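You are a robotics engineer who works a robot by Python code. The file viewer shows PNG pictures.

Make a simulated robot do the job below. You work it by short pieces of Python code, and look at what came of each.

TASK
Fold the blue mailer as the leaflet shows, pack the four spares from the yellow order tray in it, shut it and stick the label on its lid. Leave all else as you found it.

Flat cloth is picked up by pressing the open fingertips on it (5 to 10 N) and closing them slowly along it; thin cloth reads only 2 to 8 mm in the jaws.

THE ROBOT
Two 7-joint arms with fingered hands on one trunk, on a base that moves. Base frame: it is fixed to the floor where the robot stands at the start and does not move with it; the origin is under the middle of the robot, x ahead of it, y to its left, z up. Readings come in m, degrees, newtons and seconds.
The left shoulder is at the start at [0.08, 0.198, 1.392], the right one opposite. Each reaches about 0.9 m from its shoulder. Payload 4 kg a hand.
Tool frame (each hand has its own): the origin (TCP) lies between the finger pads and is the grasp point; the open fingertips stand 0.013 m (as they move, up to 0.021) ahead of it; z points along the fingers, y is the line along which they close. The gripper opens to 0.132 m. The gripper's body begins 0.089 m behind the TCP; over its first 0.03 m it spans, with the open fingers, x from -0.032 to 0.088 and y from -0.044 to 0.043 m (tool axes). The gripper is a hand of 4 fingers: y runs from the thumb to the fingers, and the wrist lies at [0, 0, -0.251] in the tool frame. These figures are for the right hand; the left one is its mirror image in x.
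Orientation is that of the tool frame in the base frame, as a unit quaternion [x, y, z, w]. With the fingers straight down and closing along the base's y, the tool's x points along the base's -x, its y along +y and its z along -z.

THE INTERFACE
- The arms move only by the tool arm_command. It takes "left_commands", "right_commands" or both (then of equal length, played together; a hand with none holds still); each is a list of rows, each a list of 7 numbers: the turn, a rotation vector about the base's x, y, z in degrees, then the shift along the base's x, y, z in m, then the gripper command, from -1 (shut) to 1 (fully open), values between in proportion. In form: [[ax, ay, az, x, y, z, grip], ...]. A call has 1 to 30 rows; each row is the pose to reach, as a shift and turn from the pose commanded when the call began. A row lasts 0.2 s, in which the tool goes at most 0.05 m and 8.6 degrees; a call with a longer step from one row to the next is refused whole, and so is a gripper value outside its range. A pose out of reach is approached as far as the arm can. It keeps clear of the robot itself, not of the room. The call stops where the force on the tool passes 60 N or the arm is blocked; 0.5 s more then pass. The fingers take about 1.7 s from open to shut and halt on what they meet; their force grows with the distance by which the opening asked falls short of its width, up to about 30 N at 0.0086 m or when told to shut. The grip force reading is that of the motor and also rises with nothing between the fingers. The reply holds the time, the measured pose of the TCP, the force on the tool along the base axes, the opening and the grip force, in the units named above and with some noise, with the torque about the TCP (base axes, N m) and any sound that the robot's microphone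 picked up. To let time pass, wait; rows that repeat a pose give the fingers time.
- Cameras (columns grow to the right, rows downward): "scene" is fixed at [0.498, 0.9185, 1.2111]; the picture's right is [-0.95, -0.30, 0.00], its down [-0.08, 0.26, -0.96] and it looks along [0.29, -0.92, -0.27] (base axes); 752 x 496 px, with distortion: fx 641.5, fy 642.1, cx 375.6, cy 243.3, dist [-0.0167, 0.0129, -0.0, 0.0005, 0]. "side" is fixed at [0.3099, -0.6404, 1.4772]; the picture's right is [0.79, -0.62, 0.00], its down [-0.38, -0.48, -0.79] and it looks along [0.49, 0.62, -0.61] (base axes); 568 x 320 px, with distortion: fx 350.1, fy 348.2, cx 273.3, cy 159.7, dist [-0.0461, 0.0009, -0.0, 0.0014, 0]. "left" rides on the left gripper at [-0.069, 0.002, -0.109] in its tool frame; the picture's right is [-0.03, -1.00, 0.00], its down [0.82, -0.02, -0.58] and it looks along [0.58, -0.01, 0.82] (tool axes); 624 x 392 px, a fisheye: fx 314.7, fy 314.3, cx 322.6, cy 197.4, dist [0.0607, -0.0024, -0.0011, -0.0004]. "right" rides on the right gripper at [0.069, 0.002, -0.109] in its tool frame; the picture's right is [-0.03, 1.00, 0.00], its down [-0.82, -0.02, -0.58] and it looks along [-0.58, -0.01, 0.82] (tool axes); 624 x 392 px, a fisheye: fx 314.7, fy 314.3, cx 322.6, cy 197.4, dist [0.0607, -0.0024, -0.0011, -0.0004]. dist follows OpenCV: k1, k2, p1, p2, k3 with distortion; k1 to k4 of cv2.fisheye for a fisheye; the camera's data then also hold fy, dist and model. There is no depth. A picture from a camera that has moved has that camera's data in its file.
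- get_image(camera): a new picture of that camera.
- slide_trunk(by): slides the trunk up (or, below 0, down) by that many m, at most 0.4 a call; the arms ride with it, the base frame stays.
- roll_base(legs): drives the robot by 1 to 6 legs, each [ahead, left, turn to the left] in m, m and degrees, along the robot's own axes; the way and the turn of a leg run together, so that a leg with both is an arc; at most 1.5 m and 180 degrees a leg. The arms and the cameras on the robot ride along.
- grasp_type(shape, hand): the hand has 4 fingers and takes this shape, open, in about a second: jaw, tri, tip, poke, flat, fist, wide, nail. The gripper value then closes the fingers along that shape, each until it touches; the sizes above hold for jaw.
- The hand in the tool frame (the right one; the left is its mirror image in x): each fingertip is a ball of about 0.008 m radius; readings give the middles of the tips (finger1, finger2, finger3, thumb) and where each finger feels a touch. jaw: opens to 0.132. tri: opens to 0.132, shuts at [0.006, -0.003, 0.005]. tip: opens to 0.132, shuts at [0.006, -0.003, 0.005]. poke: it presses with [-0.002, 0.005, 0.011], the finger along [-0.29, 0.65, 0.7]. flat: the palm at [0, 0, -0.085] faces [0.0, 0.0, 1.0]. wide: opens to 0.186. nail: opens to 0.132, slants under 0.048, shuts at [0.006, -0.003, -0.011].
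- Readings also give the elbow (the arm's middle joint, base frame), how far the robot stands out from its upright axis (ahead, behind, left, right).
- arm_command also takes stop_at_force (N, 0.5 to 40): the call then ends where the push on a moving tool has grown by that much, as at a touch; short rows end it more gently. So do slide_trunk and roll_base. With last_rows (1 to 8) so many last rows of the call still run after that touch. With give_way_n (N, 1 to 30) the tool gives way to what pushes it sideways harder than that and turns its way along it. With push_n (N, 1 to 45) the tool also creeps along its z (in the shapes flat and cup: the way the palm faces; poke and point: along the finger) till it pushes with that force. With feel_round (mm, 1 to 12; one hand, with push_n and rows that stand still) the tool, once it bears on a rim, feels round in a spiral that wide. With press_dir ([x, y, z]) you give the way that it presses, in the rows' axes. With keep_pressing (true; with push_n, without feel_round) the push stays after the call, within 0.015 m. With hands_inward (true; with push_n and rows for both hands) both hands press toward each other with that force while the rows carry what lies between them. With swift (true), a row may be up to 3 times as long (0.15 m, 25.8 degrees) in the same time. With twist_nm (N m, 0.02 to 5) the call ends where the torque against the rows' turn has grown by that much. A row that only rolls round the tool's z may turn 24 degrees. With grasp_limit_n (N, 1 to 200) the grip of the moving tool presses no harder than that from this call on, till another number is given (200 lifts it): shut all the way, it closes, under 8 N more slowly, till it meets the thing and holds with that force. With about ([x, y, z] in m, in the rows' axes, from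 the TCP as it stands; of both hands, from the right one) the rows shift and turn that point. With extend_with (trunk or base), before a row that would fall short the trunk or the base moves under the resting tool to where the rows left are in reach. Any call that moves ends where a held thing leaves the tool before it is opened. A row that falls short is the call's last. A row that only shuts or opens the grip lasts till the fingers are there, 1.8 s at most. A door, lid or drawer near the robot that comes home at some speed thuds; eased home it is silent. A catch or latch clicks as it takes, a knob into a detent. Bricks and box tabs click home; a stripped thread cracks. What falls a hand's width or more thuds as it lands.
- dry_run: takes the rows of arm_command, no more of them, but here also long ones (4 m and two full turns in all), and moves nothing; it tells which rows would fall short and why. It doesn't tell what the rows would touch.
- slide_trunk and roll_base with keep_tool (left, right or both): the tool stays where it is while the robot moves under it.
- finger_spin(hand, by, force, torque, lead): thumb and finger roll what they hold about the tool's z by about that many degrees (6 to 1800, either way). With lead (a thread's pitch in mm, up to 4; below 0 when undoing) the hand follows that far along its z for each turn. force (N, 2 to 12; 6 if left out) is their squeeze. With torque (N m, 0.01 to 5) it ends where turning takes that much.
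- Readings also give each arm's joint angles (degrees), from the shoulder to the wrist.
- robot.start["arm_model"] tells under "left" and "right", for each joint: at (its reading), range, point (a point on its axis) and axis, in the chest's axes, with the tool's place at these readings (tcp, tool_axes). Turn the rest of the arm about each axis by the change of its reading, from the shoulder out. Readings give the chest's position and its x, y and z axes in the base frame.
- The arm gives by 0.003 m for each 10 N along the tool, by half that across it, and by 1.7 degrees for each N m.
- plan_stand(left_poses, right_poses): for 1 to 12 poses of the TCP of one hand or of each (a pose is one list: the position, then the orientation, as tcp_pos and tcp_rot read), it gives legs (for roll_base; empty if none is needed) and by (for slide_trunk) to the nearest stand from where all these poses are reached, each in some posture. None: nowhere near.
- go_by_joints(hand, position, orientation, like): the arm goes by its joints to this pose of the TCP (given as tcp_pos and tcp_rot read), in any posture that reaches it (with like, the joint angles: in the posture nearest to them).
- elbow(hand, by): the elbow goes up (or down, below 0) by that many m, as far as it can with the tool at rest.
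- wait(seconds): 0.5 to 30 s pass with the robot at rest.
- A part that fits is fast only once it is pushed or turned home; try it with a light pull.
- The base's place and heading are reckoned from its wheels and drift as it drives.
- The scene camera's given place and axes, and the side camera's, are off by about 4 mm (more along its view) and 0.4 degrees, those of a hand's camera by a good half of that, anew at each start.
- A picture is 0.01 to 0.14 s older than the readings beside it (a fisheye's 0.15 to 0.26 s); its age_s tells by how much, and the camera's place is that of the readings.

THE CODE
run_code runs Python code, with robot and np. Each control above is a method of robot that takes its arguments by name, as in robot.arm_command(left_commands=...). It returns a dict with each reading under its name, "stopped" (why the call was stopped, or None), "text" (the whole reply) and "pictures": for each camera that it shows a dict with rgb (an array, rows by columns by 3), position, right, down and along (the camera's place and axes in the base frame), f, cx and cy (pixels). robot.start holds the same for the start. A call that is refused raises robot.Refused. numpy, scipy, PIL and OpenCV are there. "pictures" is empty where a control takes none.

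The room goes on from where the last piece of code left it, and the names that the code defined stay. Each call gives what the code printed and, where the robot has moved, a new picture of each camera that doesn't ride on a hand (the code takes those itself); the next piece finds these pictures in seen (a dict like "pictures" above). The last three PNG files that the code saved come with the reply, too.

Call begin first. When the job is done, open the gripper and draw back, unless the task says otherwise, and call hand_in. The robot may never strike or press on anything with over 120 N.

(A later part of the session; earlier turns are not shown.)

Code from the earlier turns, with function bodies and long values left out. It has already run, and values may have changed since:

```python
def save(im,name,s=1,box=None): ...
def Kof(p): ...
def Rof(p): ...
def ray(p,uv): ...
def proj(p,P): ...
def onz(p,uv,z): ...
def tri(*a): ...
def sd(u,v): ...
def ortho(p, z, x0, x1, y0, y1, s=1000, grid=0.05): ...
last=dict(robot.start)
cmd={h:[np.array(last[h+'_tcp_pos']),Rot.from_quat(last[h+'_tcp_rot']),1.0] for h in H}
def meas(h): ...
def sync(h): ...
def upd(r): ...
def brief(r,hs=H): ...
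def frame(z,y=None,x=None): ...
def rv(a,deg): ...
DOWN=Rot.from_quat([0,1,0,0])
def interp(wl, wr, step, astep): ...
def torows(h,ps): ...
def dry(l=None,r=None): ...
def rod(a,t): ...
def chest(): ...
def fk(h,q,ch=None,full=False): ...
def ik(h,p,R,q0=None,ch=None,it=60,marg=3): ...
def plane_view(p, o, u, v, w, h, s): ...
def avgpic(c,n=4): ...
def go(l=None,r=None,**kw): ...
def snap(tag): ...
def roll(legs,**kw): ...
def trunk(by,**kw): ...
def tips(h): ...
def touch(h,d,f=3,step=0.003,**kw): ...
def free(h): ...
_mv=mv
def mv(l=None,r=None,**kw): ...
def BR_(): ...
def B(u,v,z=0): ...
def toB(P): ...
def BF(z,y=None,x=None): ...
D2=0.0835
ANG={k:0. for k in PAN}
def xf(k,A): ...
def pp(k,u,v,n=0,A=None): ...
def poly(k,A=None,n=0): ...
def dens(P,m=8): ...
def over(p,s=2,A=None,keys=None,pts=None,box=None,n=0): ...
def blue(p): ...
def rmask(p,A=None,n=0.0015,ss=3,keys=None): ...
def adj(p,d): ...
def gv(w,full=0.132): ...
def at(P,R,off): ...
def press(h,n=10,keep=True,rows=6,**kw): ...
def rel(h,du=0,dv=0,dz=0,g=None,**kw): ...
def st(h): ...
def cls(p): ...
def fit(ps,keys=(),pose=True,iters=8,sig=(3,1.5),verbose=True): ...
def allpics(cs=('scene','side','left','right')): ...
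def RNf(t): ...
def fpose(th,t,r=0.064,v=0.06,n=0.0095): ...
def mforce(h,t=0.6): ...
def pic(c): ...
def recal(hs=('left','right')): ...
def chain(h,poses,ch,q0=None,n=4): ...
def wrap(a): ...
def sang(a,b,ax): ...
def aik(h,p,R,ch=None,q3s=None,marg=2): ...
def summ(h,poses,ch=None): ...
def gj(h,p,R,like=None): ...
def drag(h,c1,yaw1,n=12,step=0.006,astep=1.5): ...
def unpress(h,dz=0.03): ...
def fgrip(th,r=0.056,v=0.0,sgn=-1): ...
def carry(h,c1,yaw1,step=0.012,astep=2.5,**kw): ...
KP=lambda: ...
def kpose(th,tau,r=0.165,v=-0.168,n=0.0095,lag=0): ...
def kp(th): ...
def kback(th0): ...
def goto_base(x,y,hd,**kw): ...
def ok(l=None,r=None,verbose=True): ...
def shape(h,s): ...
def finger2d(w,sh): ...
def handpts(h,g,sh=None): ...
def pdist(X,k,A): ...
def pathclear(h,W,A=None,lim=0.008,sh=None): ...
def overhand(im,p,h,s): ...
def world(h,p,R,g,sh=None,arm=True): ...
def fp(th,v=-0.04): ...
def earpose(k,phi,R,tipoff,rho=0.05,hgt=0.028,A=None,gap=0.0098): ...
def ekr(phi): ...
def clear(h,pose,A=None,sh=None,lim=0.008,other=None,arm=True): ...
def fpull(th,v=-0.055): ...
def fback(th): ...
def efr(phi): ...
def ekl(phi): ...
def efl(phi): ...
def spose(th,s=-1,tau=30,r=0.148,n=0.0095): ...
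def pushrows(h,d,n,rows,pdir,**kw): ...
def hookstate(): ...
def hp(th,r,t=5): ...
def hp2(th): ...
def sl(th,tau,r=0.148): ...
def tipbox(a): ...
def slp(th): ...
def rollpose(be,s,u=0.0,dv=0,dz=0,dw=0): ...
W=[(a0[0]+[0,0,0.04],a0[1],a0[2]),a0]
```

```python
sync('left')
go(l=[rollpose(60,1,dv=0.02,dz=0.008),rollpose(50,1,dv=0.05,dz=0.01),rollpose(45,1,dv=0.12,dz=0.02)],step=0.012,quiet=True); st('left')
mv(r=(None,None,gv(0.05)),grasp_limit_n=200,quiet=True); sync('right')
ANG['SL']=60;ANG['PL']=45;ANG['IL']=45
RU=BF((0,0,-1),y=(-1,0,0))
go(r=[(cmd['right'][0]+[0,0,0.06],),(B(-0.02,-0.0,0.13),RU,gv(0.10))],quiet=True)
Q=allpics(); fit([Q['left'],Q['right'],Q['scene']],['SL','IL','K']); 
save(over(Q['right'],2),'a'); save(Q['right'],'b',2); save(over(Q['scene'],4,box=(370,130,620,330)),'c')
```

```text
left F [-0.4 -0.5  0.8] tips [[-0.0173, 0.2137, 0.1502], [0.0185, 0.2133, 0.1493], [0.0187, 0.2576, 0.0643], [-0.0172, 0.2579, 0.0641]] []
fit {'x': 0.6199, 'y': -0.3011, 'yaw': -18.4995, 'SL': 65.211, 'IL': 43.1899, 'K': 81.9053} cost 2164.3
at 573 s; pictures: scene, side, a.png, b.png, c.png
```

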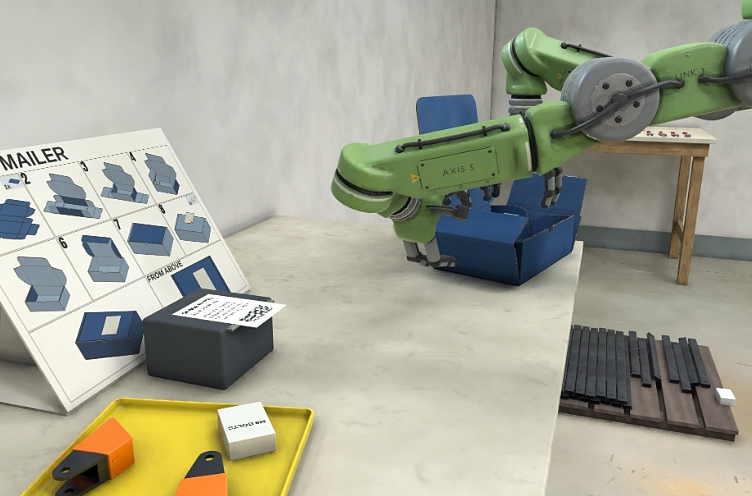

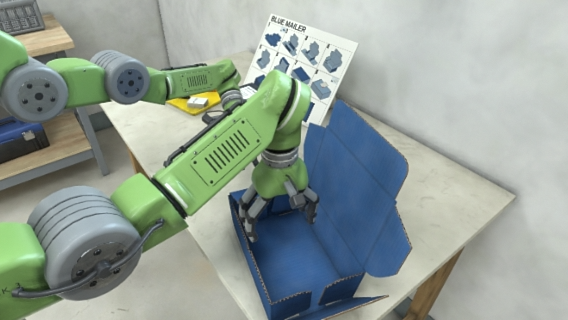

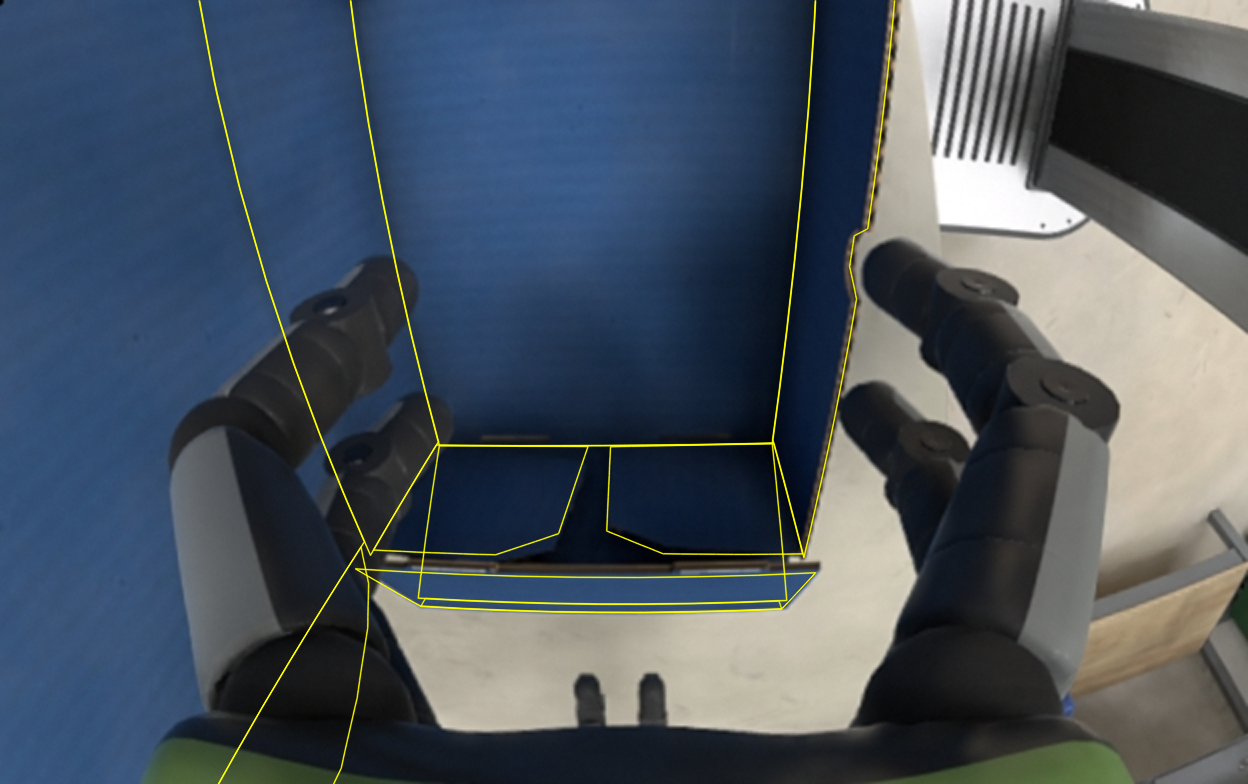

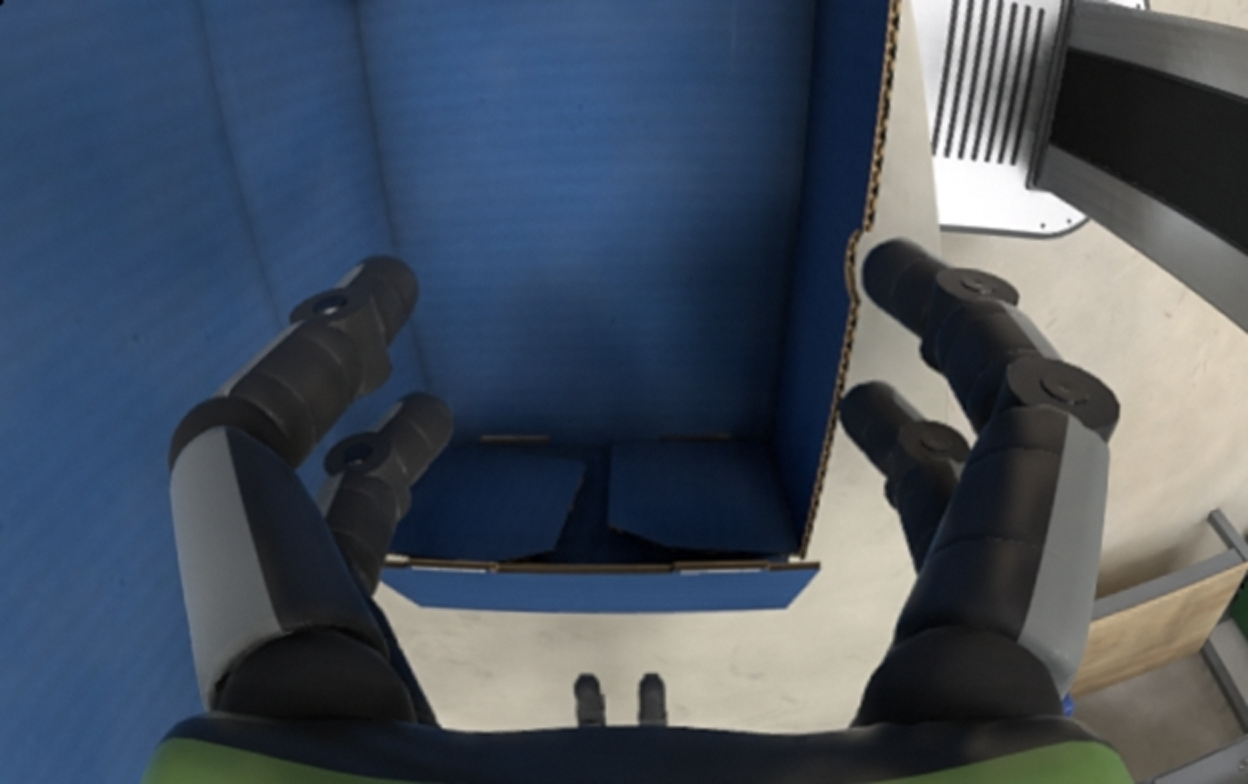

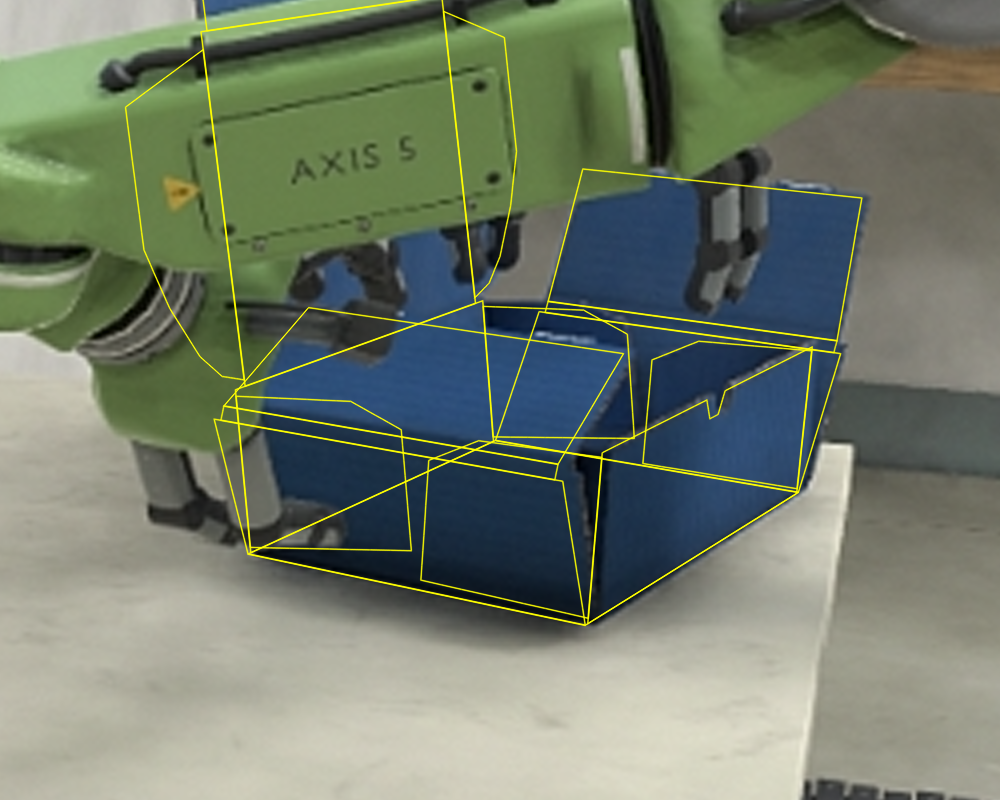

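```python
def bright(p,g=0.55):
    q=dict(p); q['rgb']=(255*(p['rgb']/255.)**g).astype(np.uint8); return q
Rr=avgpic('right',6); Lr=avgpic('left',6)
save(bright(Rr),'a',5,(170,200,430,320)); save(bright(Lr),'b',2); save(bright(avgpic('scene',4)),'c',8,(480,200,570,300))
```

```text
at 573 s; pictures: a.png, b.png, c.png
```

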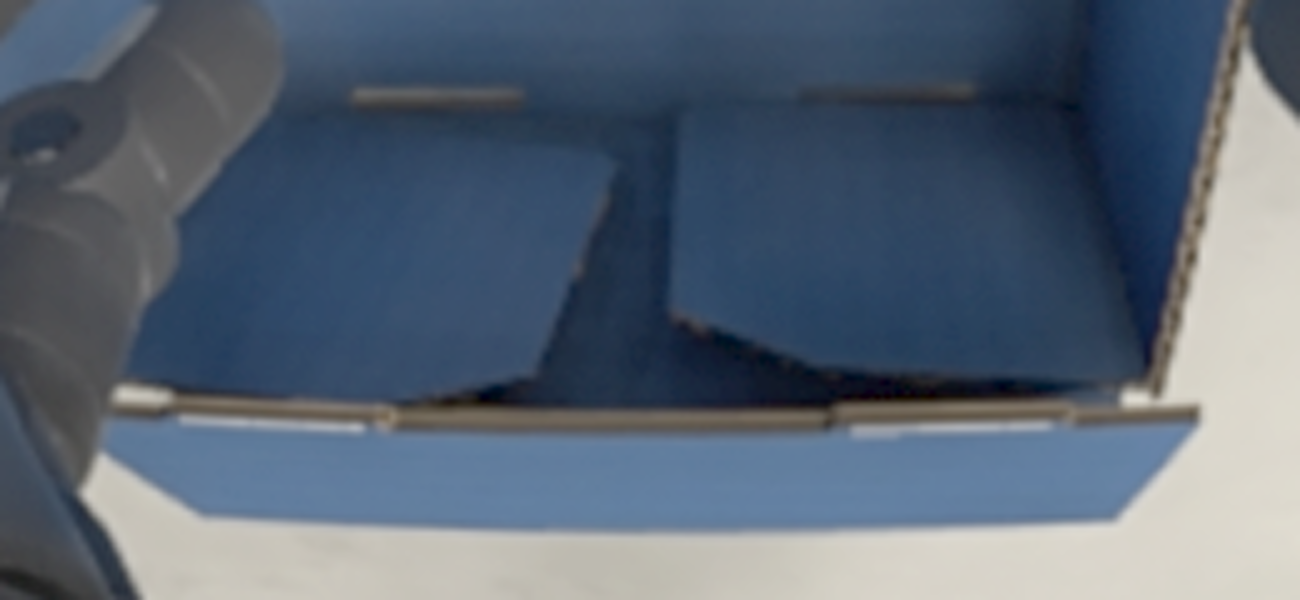

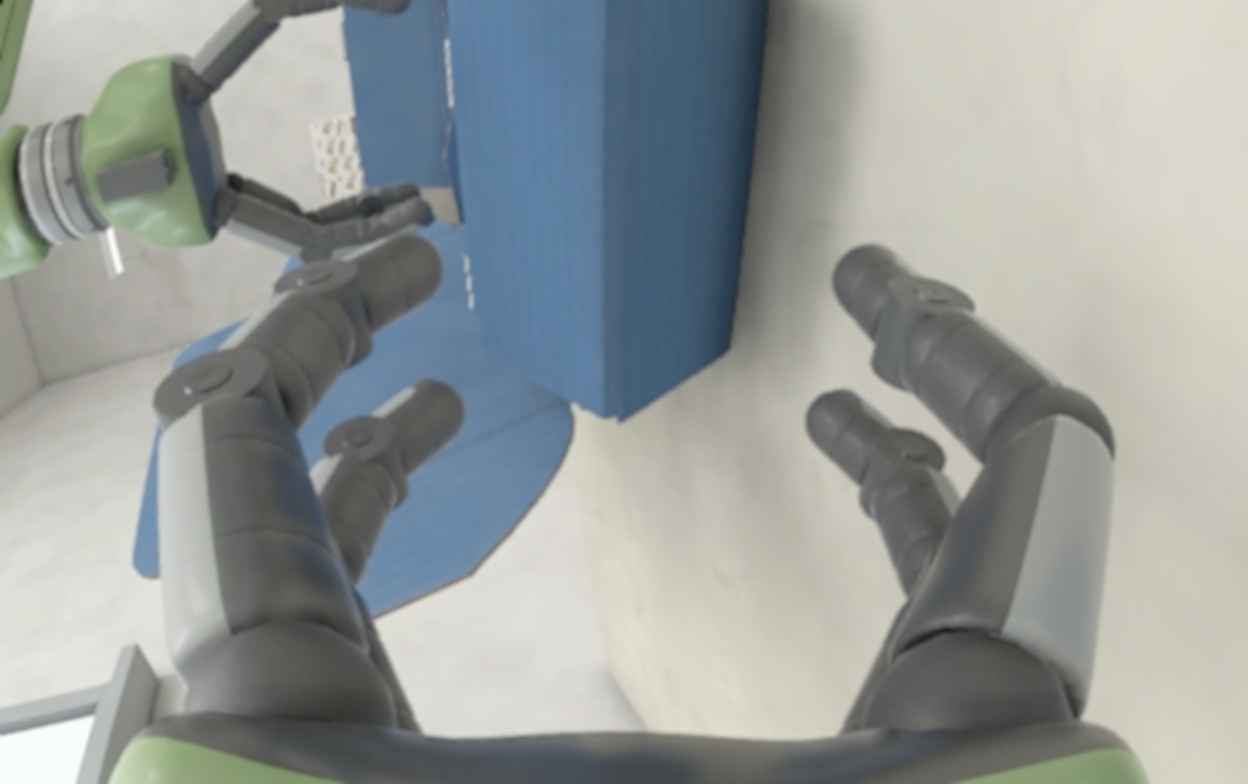

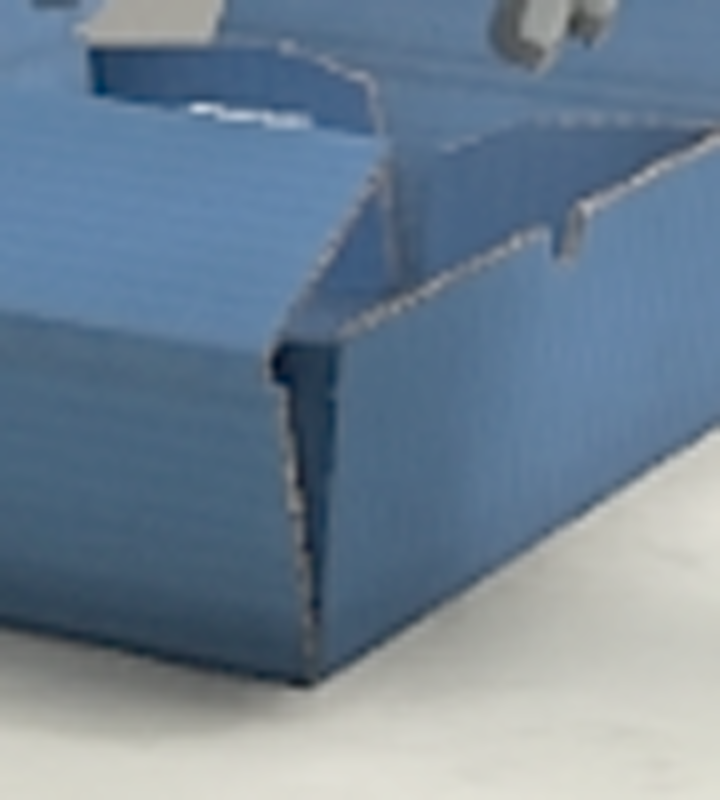

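```python
ANG['eKL']=87;ANG['eFL']=94;ANG['SL']=68;ANG['PL']=42;ANG['IL']=46
RH=BF((0,0,-1),y=(0,1,0))
W=[(B(-0.04,-0.05,0.17),rv('z',45)*RH,gv(0.08)),(B(-0.03,-0.1255,0.17),BR_()*rv('y',-10)*DOWN,gv(0.06))]; pathclear('right',W); go(r=W,quiet=True)
Q=allpics(); fit([Q['right'],Q['left']],['K','lid','SR']); 
save(over(bright(Q['right']),2),'a'); save(bright(Q['right']),'b',2)
```

```text
right path of 16 {}
fit {'x': 0.6205, 'y': -0.3041, 'yaw': -19.1926, 'K': 81.7805, 'lid': -2.2626, 'SR': 53.0117} cost 567.2
at 576 s; pictures: scene, side, a.png, b.png
```

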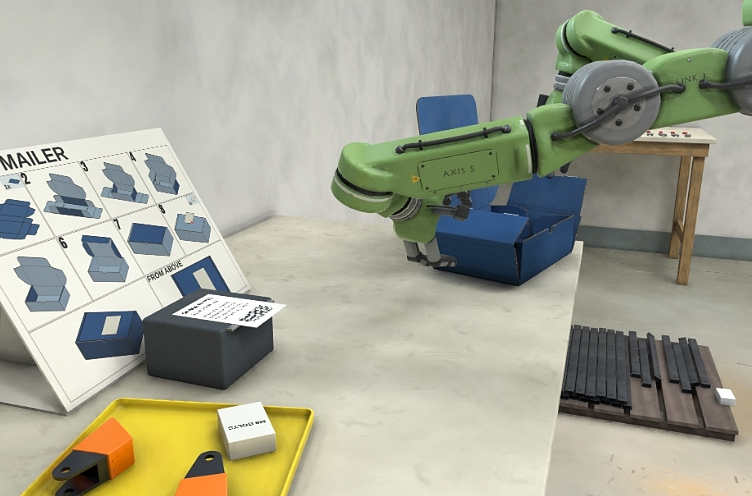

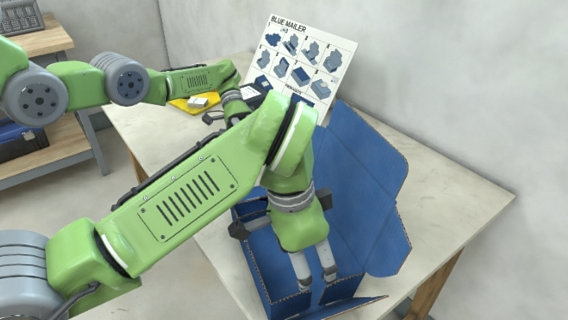

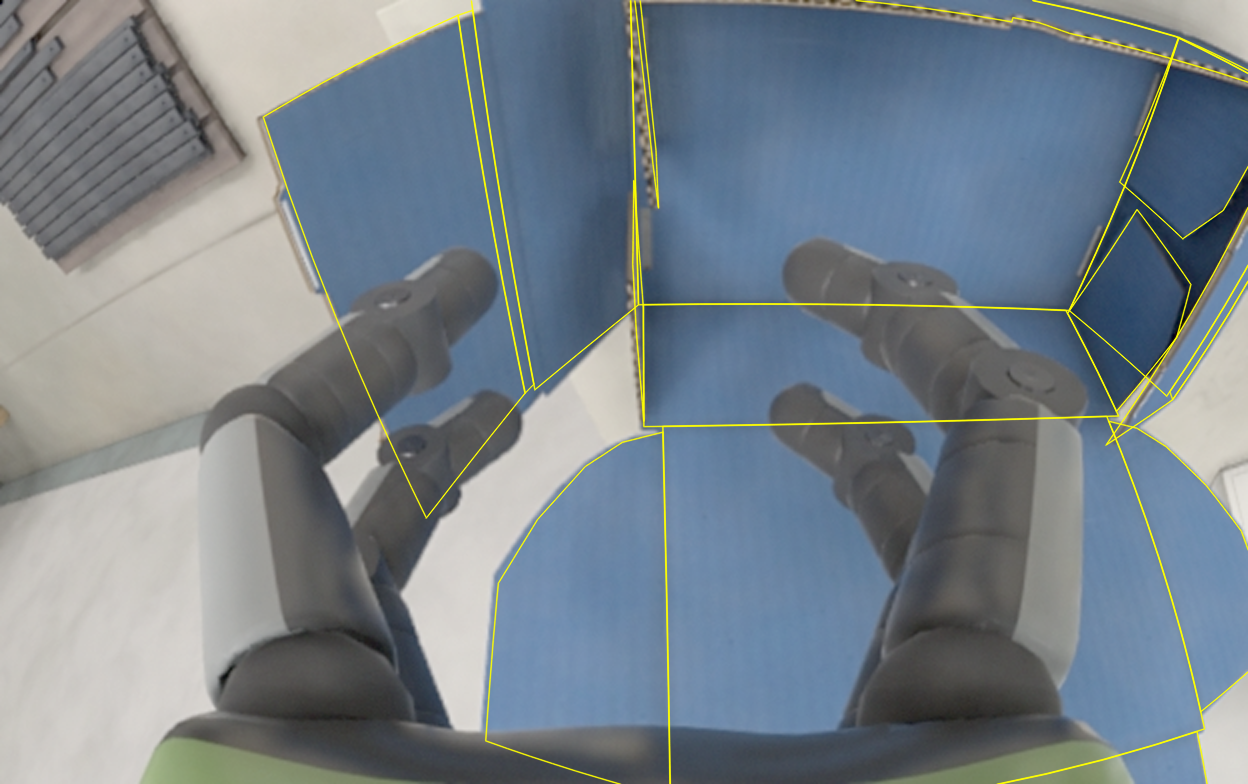

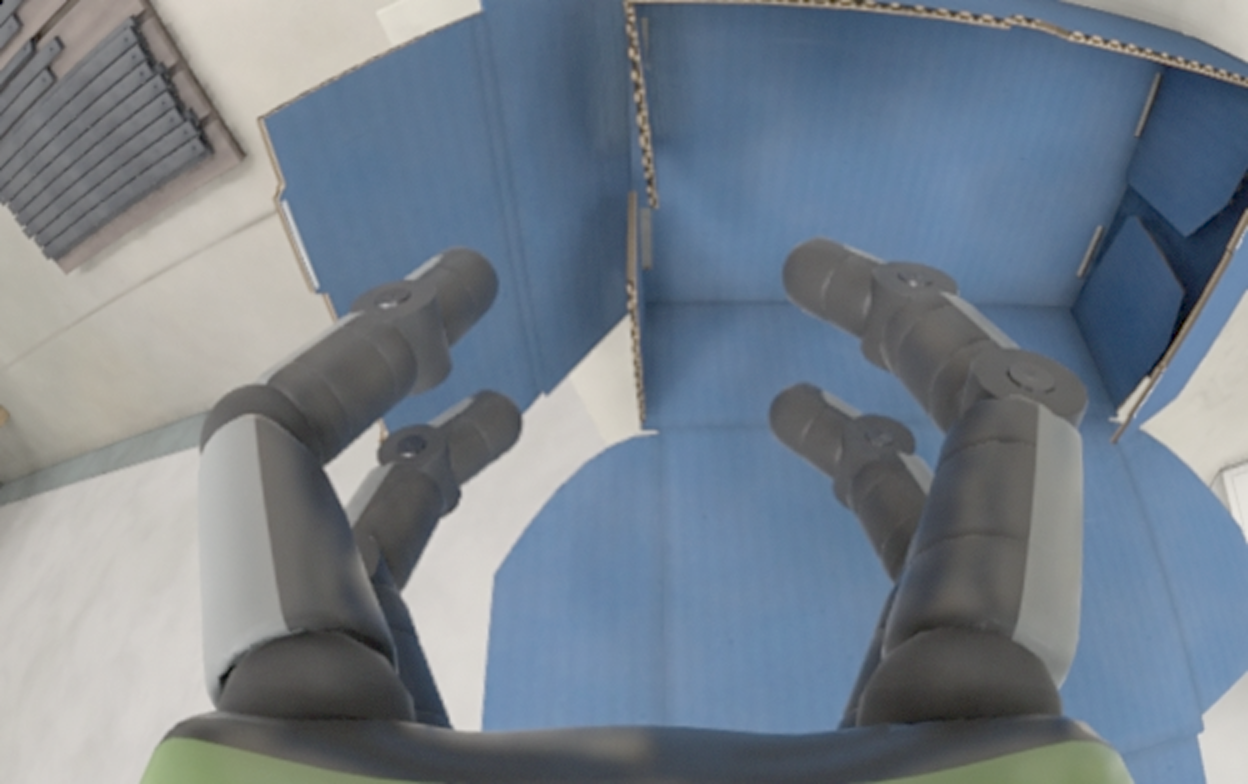

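```python
def eargrip(k,up=0.0,t=8,g=gv(0.03)):
    s=1 if k[2]=='L' else -1
    R=BR_()*rv('y',-t)*frame((0,0,-1),y=(0,-s,0))
    P=pp(k,D2+0.050,s*(0.1255+0.044),0)
    return (at(P,R,np.array([0,0,0.005+up])),R,g)
W=[eargrip('eKR',0.06),eargrip('eKR')]; pathclear('right',W,lim=0.01)
def kturn(pose,a):
    o=B(D2,0,0.0015); Rr=rv(BR_().apply([0,-1,0]),a); return (o+Rr.apply(pose[0]-o),Rr*pose[1])
print(clear('right',kturn(W[1],9)+(-1,),A={'K':91},lim=0.015)); print(ok(r=W+[kturn(W[1],9)]))
go(r=W[:1],quiet=True); mv(r=W[1:],step=0.008,stop_at_force=3); st('right')
mv(r=[(None,None,-1)]*2,grasp_limit_n=28); G0=(cmd['right'][0].copy(),cmd['right'][1])
for a in (4,8):
    _mv(r=kturn(G0,a),step=0.003,astep=1.5,quiet=True); mforce('right')
ANG['K']=89.5
Q=allpics(); fit([Q['scene'],Q['side']],['K','lid'],pose=False)
save(over(Q['scene'],4,box=(370,80,620,330)),'a'); save(bright(Q['right']),'b',1.5)
```

```text
right path of 10 {'tip-1/SR': (4, 9), 'dist-1/SR': (4, 9), 'mid-1/SR': (7, 9), 'dist-1/PR': (4, 9), 'mid-1/PR': (5, 9), 'dist-1/IR': (6, 9), 'mid-1/IR': (5, 9)}
{'tip+1/eKR': -2, 'dist+1/eKR': 4, 'tip-1/eKR': -2, 'dist-1/eKR': 4, 'mid-1/eKR': 14, 'dist-1/SR': 7, 'tip-1/SR': 11, 'mid-1/SR': 9, 'mid-1/PR': 11, 'mid-1/IR': 11, 'prox-1/IR': 15}
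True
t=579.8 stop=None
  right p=[0.6226, -0.4408, 0.9116] F=[0.2, -0.1, 0.1] w=0.0296 gf=0.0
  # right joints allow a turn about the tool's z of: [220.0, -130.0]
  # stops so far: 1
right F [ 0.2 -0.   0.1] tips [[0.0307, -0.1052, 0.0544], [0.0654, -0.1055, 0.0595], [0.0652, -0.1516, 0.0594], [0.0286, -0.1516, 0.054]] []
t=581.5 stop=None
  right p=[0.6226, -0.4409, 0.9112] F=[-0.7, 0.3, 0.0] w=0.0000 gf=27.8
  # left_mean force: [-0.09, -0.08, -0.02]
  # right_mean force: [-0.1, 0.11, 0.07]
  # right_touch: [[0.0186, 0.0022, 0.0042], [-0.0188, 0.0034, 0.0052], [-0.0183, 0.0003, 0.0036], [0.0194, -0.0015, 0.0039]]
  # right joints allow a turn about the tool's z of: [220.0, -130.0]
  # stops so far: 1
right meanF [-0.24  0.44  0.09] ['right_touch: [[0.0179, 0.0015, 0.0034], [-0.0183, 0.0031, 0.0048], [-0.0181, -0.0002, 0.0034], [0.0192, -0.0006, 0.0032]]']
right meanF [-0.34 -0.06 -0.14] ['right_touch: [[0.0182, 0.0019, 0.0044], [-0.0187, 0.0026, 0.0047], [-0.0177, 0.0003, 0.0037], [0.0191, -0.0012, 0.004]]']
fit {'K': 91.1987, 'lid': -6.0137} cost 1283.7
at 585 s; pictures: scene, side, a.png, b.png
```

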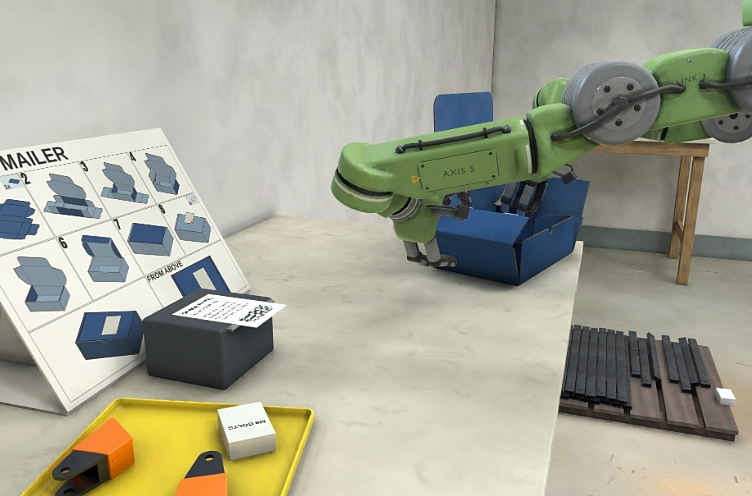

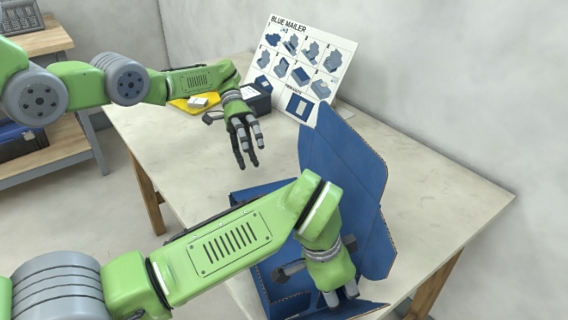

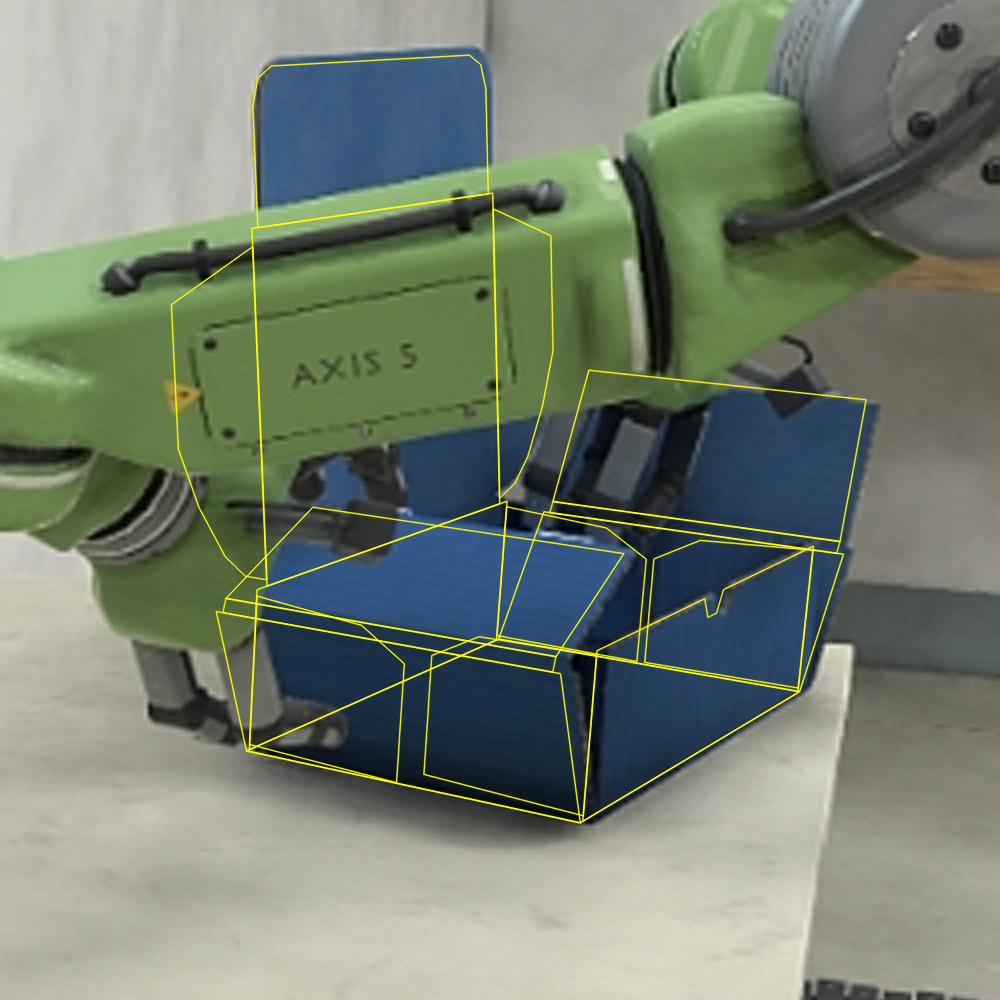

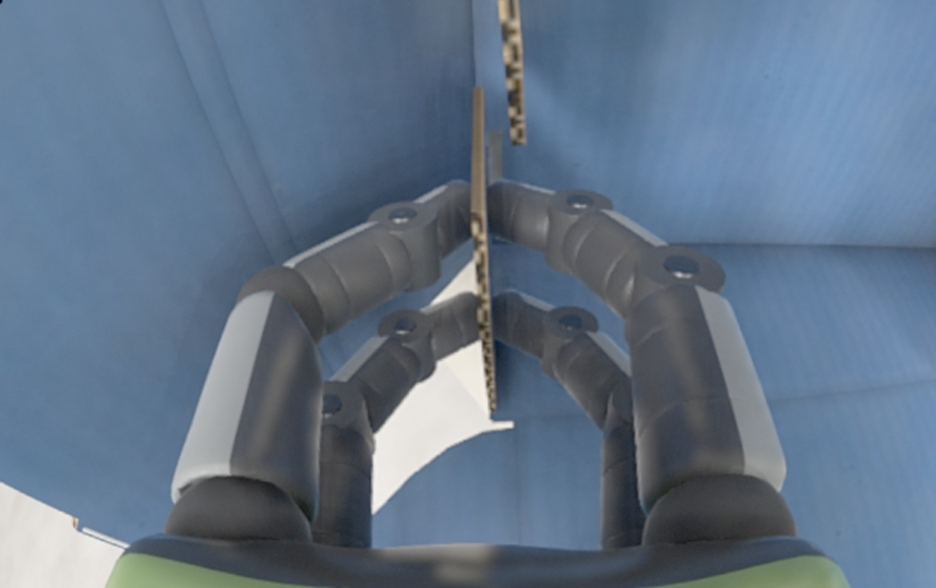

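```python
ANG['K']=89;ANG['lid']=-3
_mv(r=(cmd['right'][0]+[0,0,-0.003],),quiet=True); mforce('right')
Q=allpics(); fit([Q['left'],Q['right'],Q['scene'],Q['side']],['SL'])
UO=0.008
W=[rollpose(55,1,u=UO,dv=0.07,dz=0.006),rollpose(60,1,u=UO,dv=0.03,dz=0.003)]; pathclear('left',W)
go(l=W,step=0.015,quiet=True)
def rollto(h,s,bs,dv=0.001,lim=8,u=0):
    for be in bs:
        res=_mv(**{h[0]:[rollpose(b,s,u=u,dv=dv) for b in (be-5,be)]},step=0.006,astep=3,quiet=True)
        print(be,'w',last[h+'_grip_width'],'gf',last[h+'_gripper_force'],[l for l in res['text'].split('\n') if 'sound' in l or 'click' in l or 'heard' in l],end=' '); F=mforce(h)
        if np.linalg.norm(F)>lim: print('LIMIT'); return False
    return True
rollto('left',1,(75,95,108,120,130,140),u=UO)
mforce('right')
save(pic('scene'),'a',4,(370,130,620,330)); save(bright(pic('left')),'b',1.5); save(pic('side'),'c',4,(170,100,400,300))
```

```text
right meanF [-1.52 -0.7   3.24] ['right_touch: [[0.0173, 0.0017, 0.004], [-0.0189, 0.0027, 0.0035], [-0.0179, 0.0, 0.0043], [0.0185, -0.0015, 0.0037]]']
fit {'x': 0.6171, 'y': -0.3034, 'yaw': -19.7384, 'SL': 62.5749} cost 2106.1
left path of 8 {'tip-1/SL': (4, 7), 'tip+1/IL': (6, 7)}
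75 w 0.0749 gf 0.1 [] left meanF [-0.47  1.21  0.56] ['left_touch: [-, -, [0.0189, -0.0414, 0.0102], [-0.0187, -0.0406, 0.0104]]']
95 w 0.0658 gf 0.1 [] left meanF [-0.08  0.13  0.74] ['left_touch: [[-0.0183, 0.0354, 0.0109], -, -, -]']
108 w 0.0609 gf 0.0 [] left meanF [-0.2  -0.12  0.98] ['left_touch: [[-0.0178, 0.0339, 0.0108], -, -, -]']
120 w 0.0551 gf 0.0 [] left meanF [ 0.12 -0.05  1.1 ] ['left_touch: [[-0.0182, 0.0326, 0.0099], [0.0179, 0.0313, 0.0098], -, -]']
130 w 0.0418 gf 2.6 [] left meanF [-0.49  1.72  2.25] ['left_touch: [[-0.0185, 0.0248, 0.0088], -, [0.0185, -0.0231, 0.0068], -]']
140 w 0.0365 gf 4.2 [] left meanF [-1.15  2.31  2.17] ['left_touch: [[-0.0183, 0.0209, 0.0092], [0.0177, 0.0201, 0.0086], [0.019, -0.0195, 0.0061], [-0.018, -0.0202, 0.0056]]']
right meanF [ 0.4  -0.83  2.84] ['right_touch: [[0.0174, 0.0023, 0.0043], [-0.0186, 0.0033, 0.0038], [-0.0177, -0.0003, 0.0043], [0.0183, -0.0016, 0.0045]]']
at 600 s; pictures: scene, side, a.png, b.png, c.png
```

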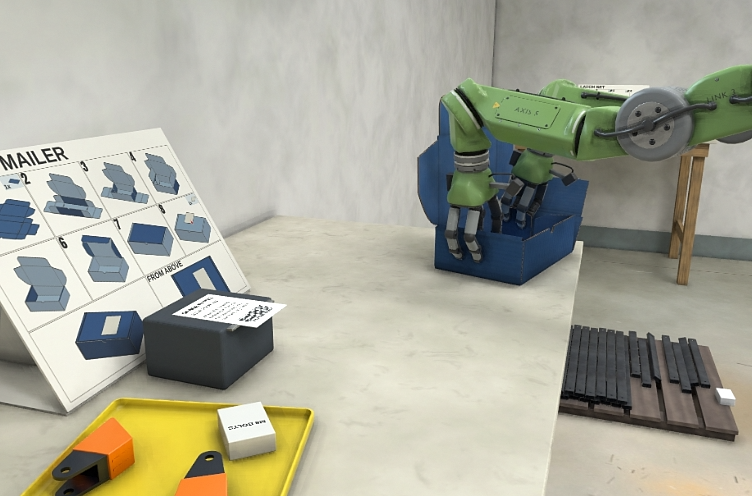

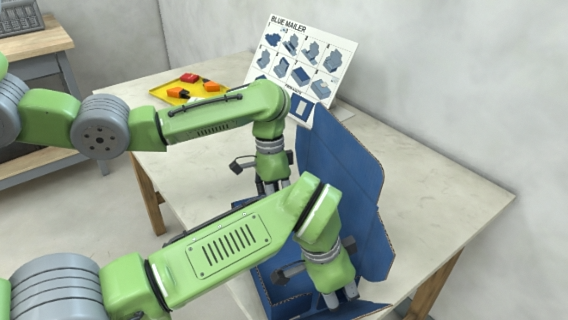

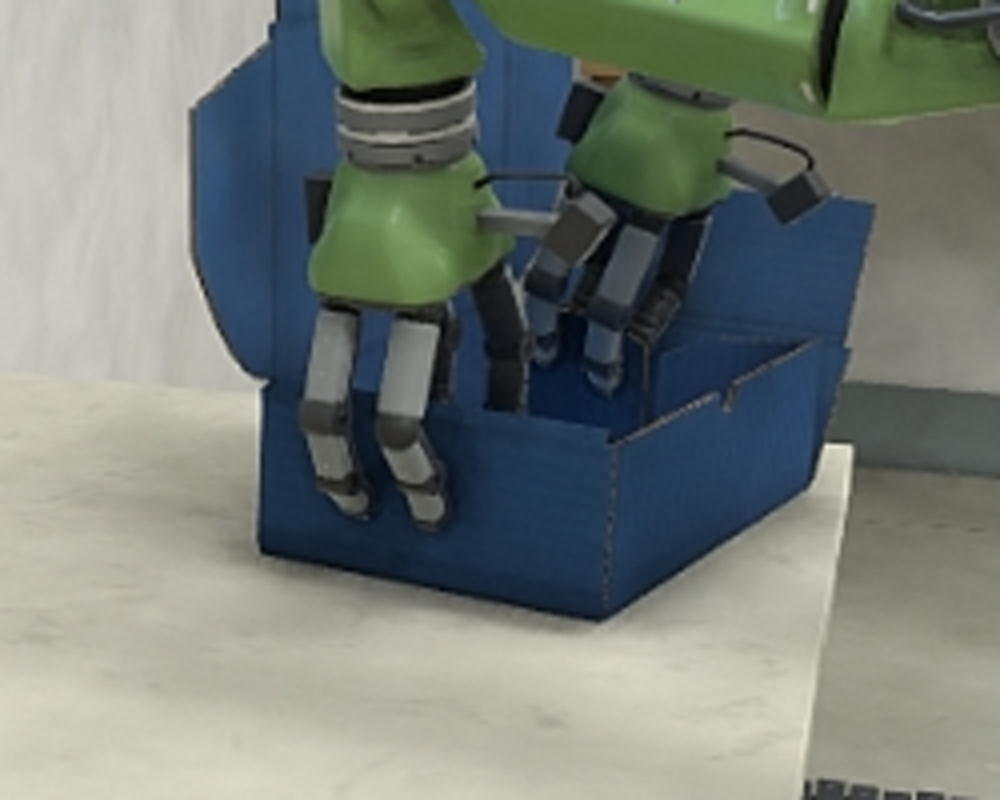

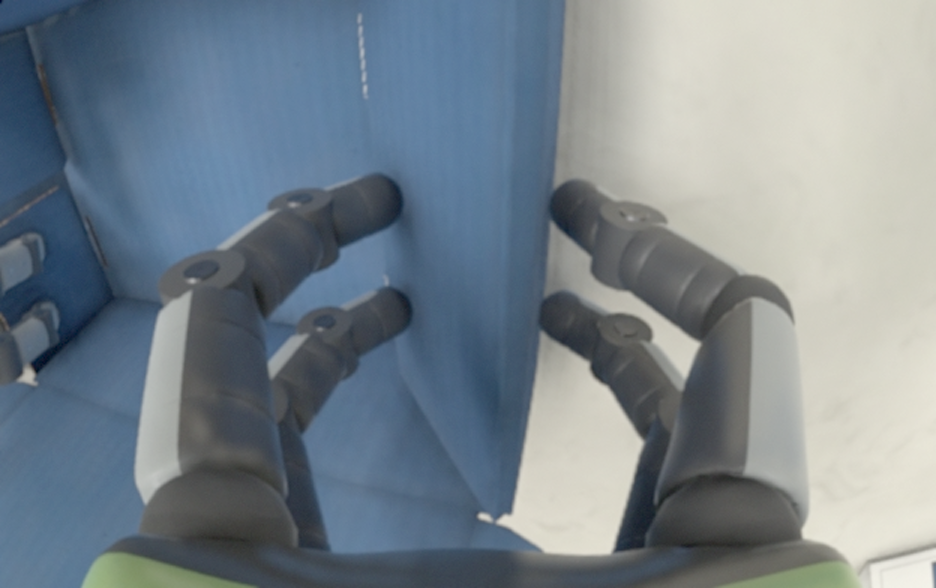

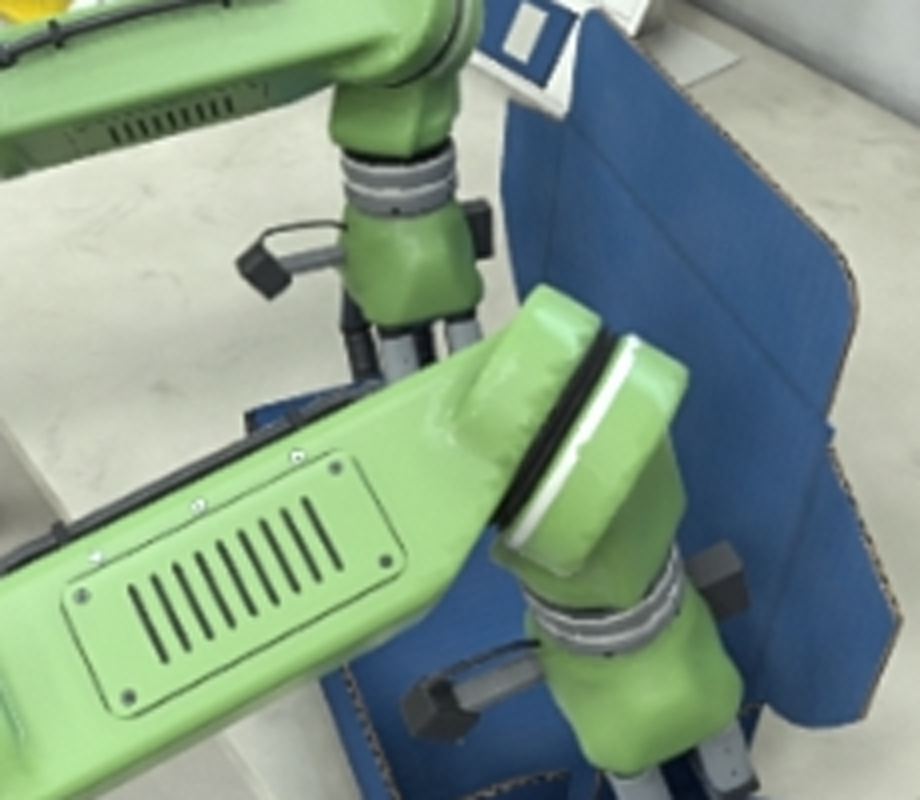

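```python
if rollto('left',1,(152,162,170),dv=0.002,u=UO):
    ps=rollpose(176,1,u=UO,dv=0.002)
    r=mv(l=[(ps[0],BF((0,0,-1),y=(0,-1,0)),-1),(None,None,-1),(None,None,-1)],grasp_limit_n=30); print(r['text'][-600:])
save(pic('scene'),'a',4,(370,130,620,330)); save(bright(pic('left')),'b',1.5); save(bright(pic('right')),'c',1.5)
```

```text
152 w 0.0241 gf 4.0 [] left meanF [-0.4  -0.34  1.8 ] ['left_touch: [[-0.019, 0.0162, 0.007], [0.0179, 0.0164, 0.0079], -, -]']
162 w 0.0228 gf 6.1 [] left meanF [-0.31 -0.1   0.72] ['left_touch: [[-0.0189, 0.0139, 0.0071], -, -, -]']
170 w 0.0201 gf 6.8 [] left meanF [0.06 0.98 0.17] ['left_touch: [[-0.0193, 0.0062, 0.0042], [0.0179, 0.0053, 0.003], [0.0188, -0.0075, 0.0037], [-0.0177, -0.0065, 0.0037]]']
t=606.2 stop=None
  left p=[0.6679, -0.1864, 0.8863] F=[0.3, -0.7, 0.4] w=0.0156 gf=29.6
  # left_mean force: [-0.04, 0.07, 0.33]
  # left_touch: [[-0.0191, 0.0051, 0.0026], [0.0174, 0.0042, 0.0021], [0.0186, -0.0051, 0.0022], [-0.0174, -0.0031, 0.0028]]
  # right_mean force: [-0.5, -0.11, 3.31]
  # right_touch: [[0.0179, 0.0022, 0.0047], [-0.0184, 0.0018, 0.0038], [-0.0181, -0.0006, 0.0043], [0.0183, -0.0009, 0.0039]]
  # left joints allow a turn about the tool's z of: [140.0, -220.0]
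  # stops so far: 1
0043], [0.0174, -0.0064, 0.0037]]
right_touch: [[0.0179, 0.0022, 0.0047], [-0.0184, 0.0018, 0.0038], [-0.0181, -0.0006, 0.0043], [0.0183, -0.0009, 0.0039]]
right_joint angles: [-9.1, -12.8, 66.4, 45.1, 27.9, -99.2, -50.6]
right_elbow: [0.2436, -0.361, 1.1357]
left joints allow a turn about the tool's z of: [140.0, -220.0]
trunk travel left (down, up): [-0.779, 0.061]
robot x, y, heading: [0.1129, -0.1235, -19.7]
stands out: [0.604, 0.275, 0.275, 0.276]
chest position: [0.1173, -0.125, 1.3698]
chest axes: [[0.9427, -0.3336, -0.002], [0.3336, 0.9427, 0.0], [0.0019, -0.0007, 1.0]]
stops so far: 1
at 606 s; pictures: scene, side, a.png, b.png, c.png
```

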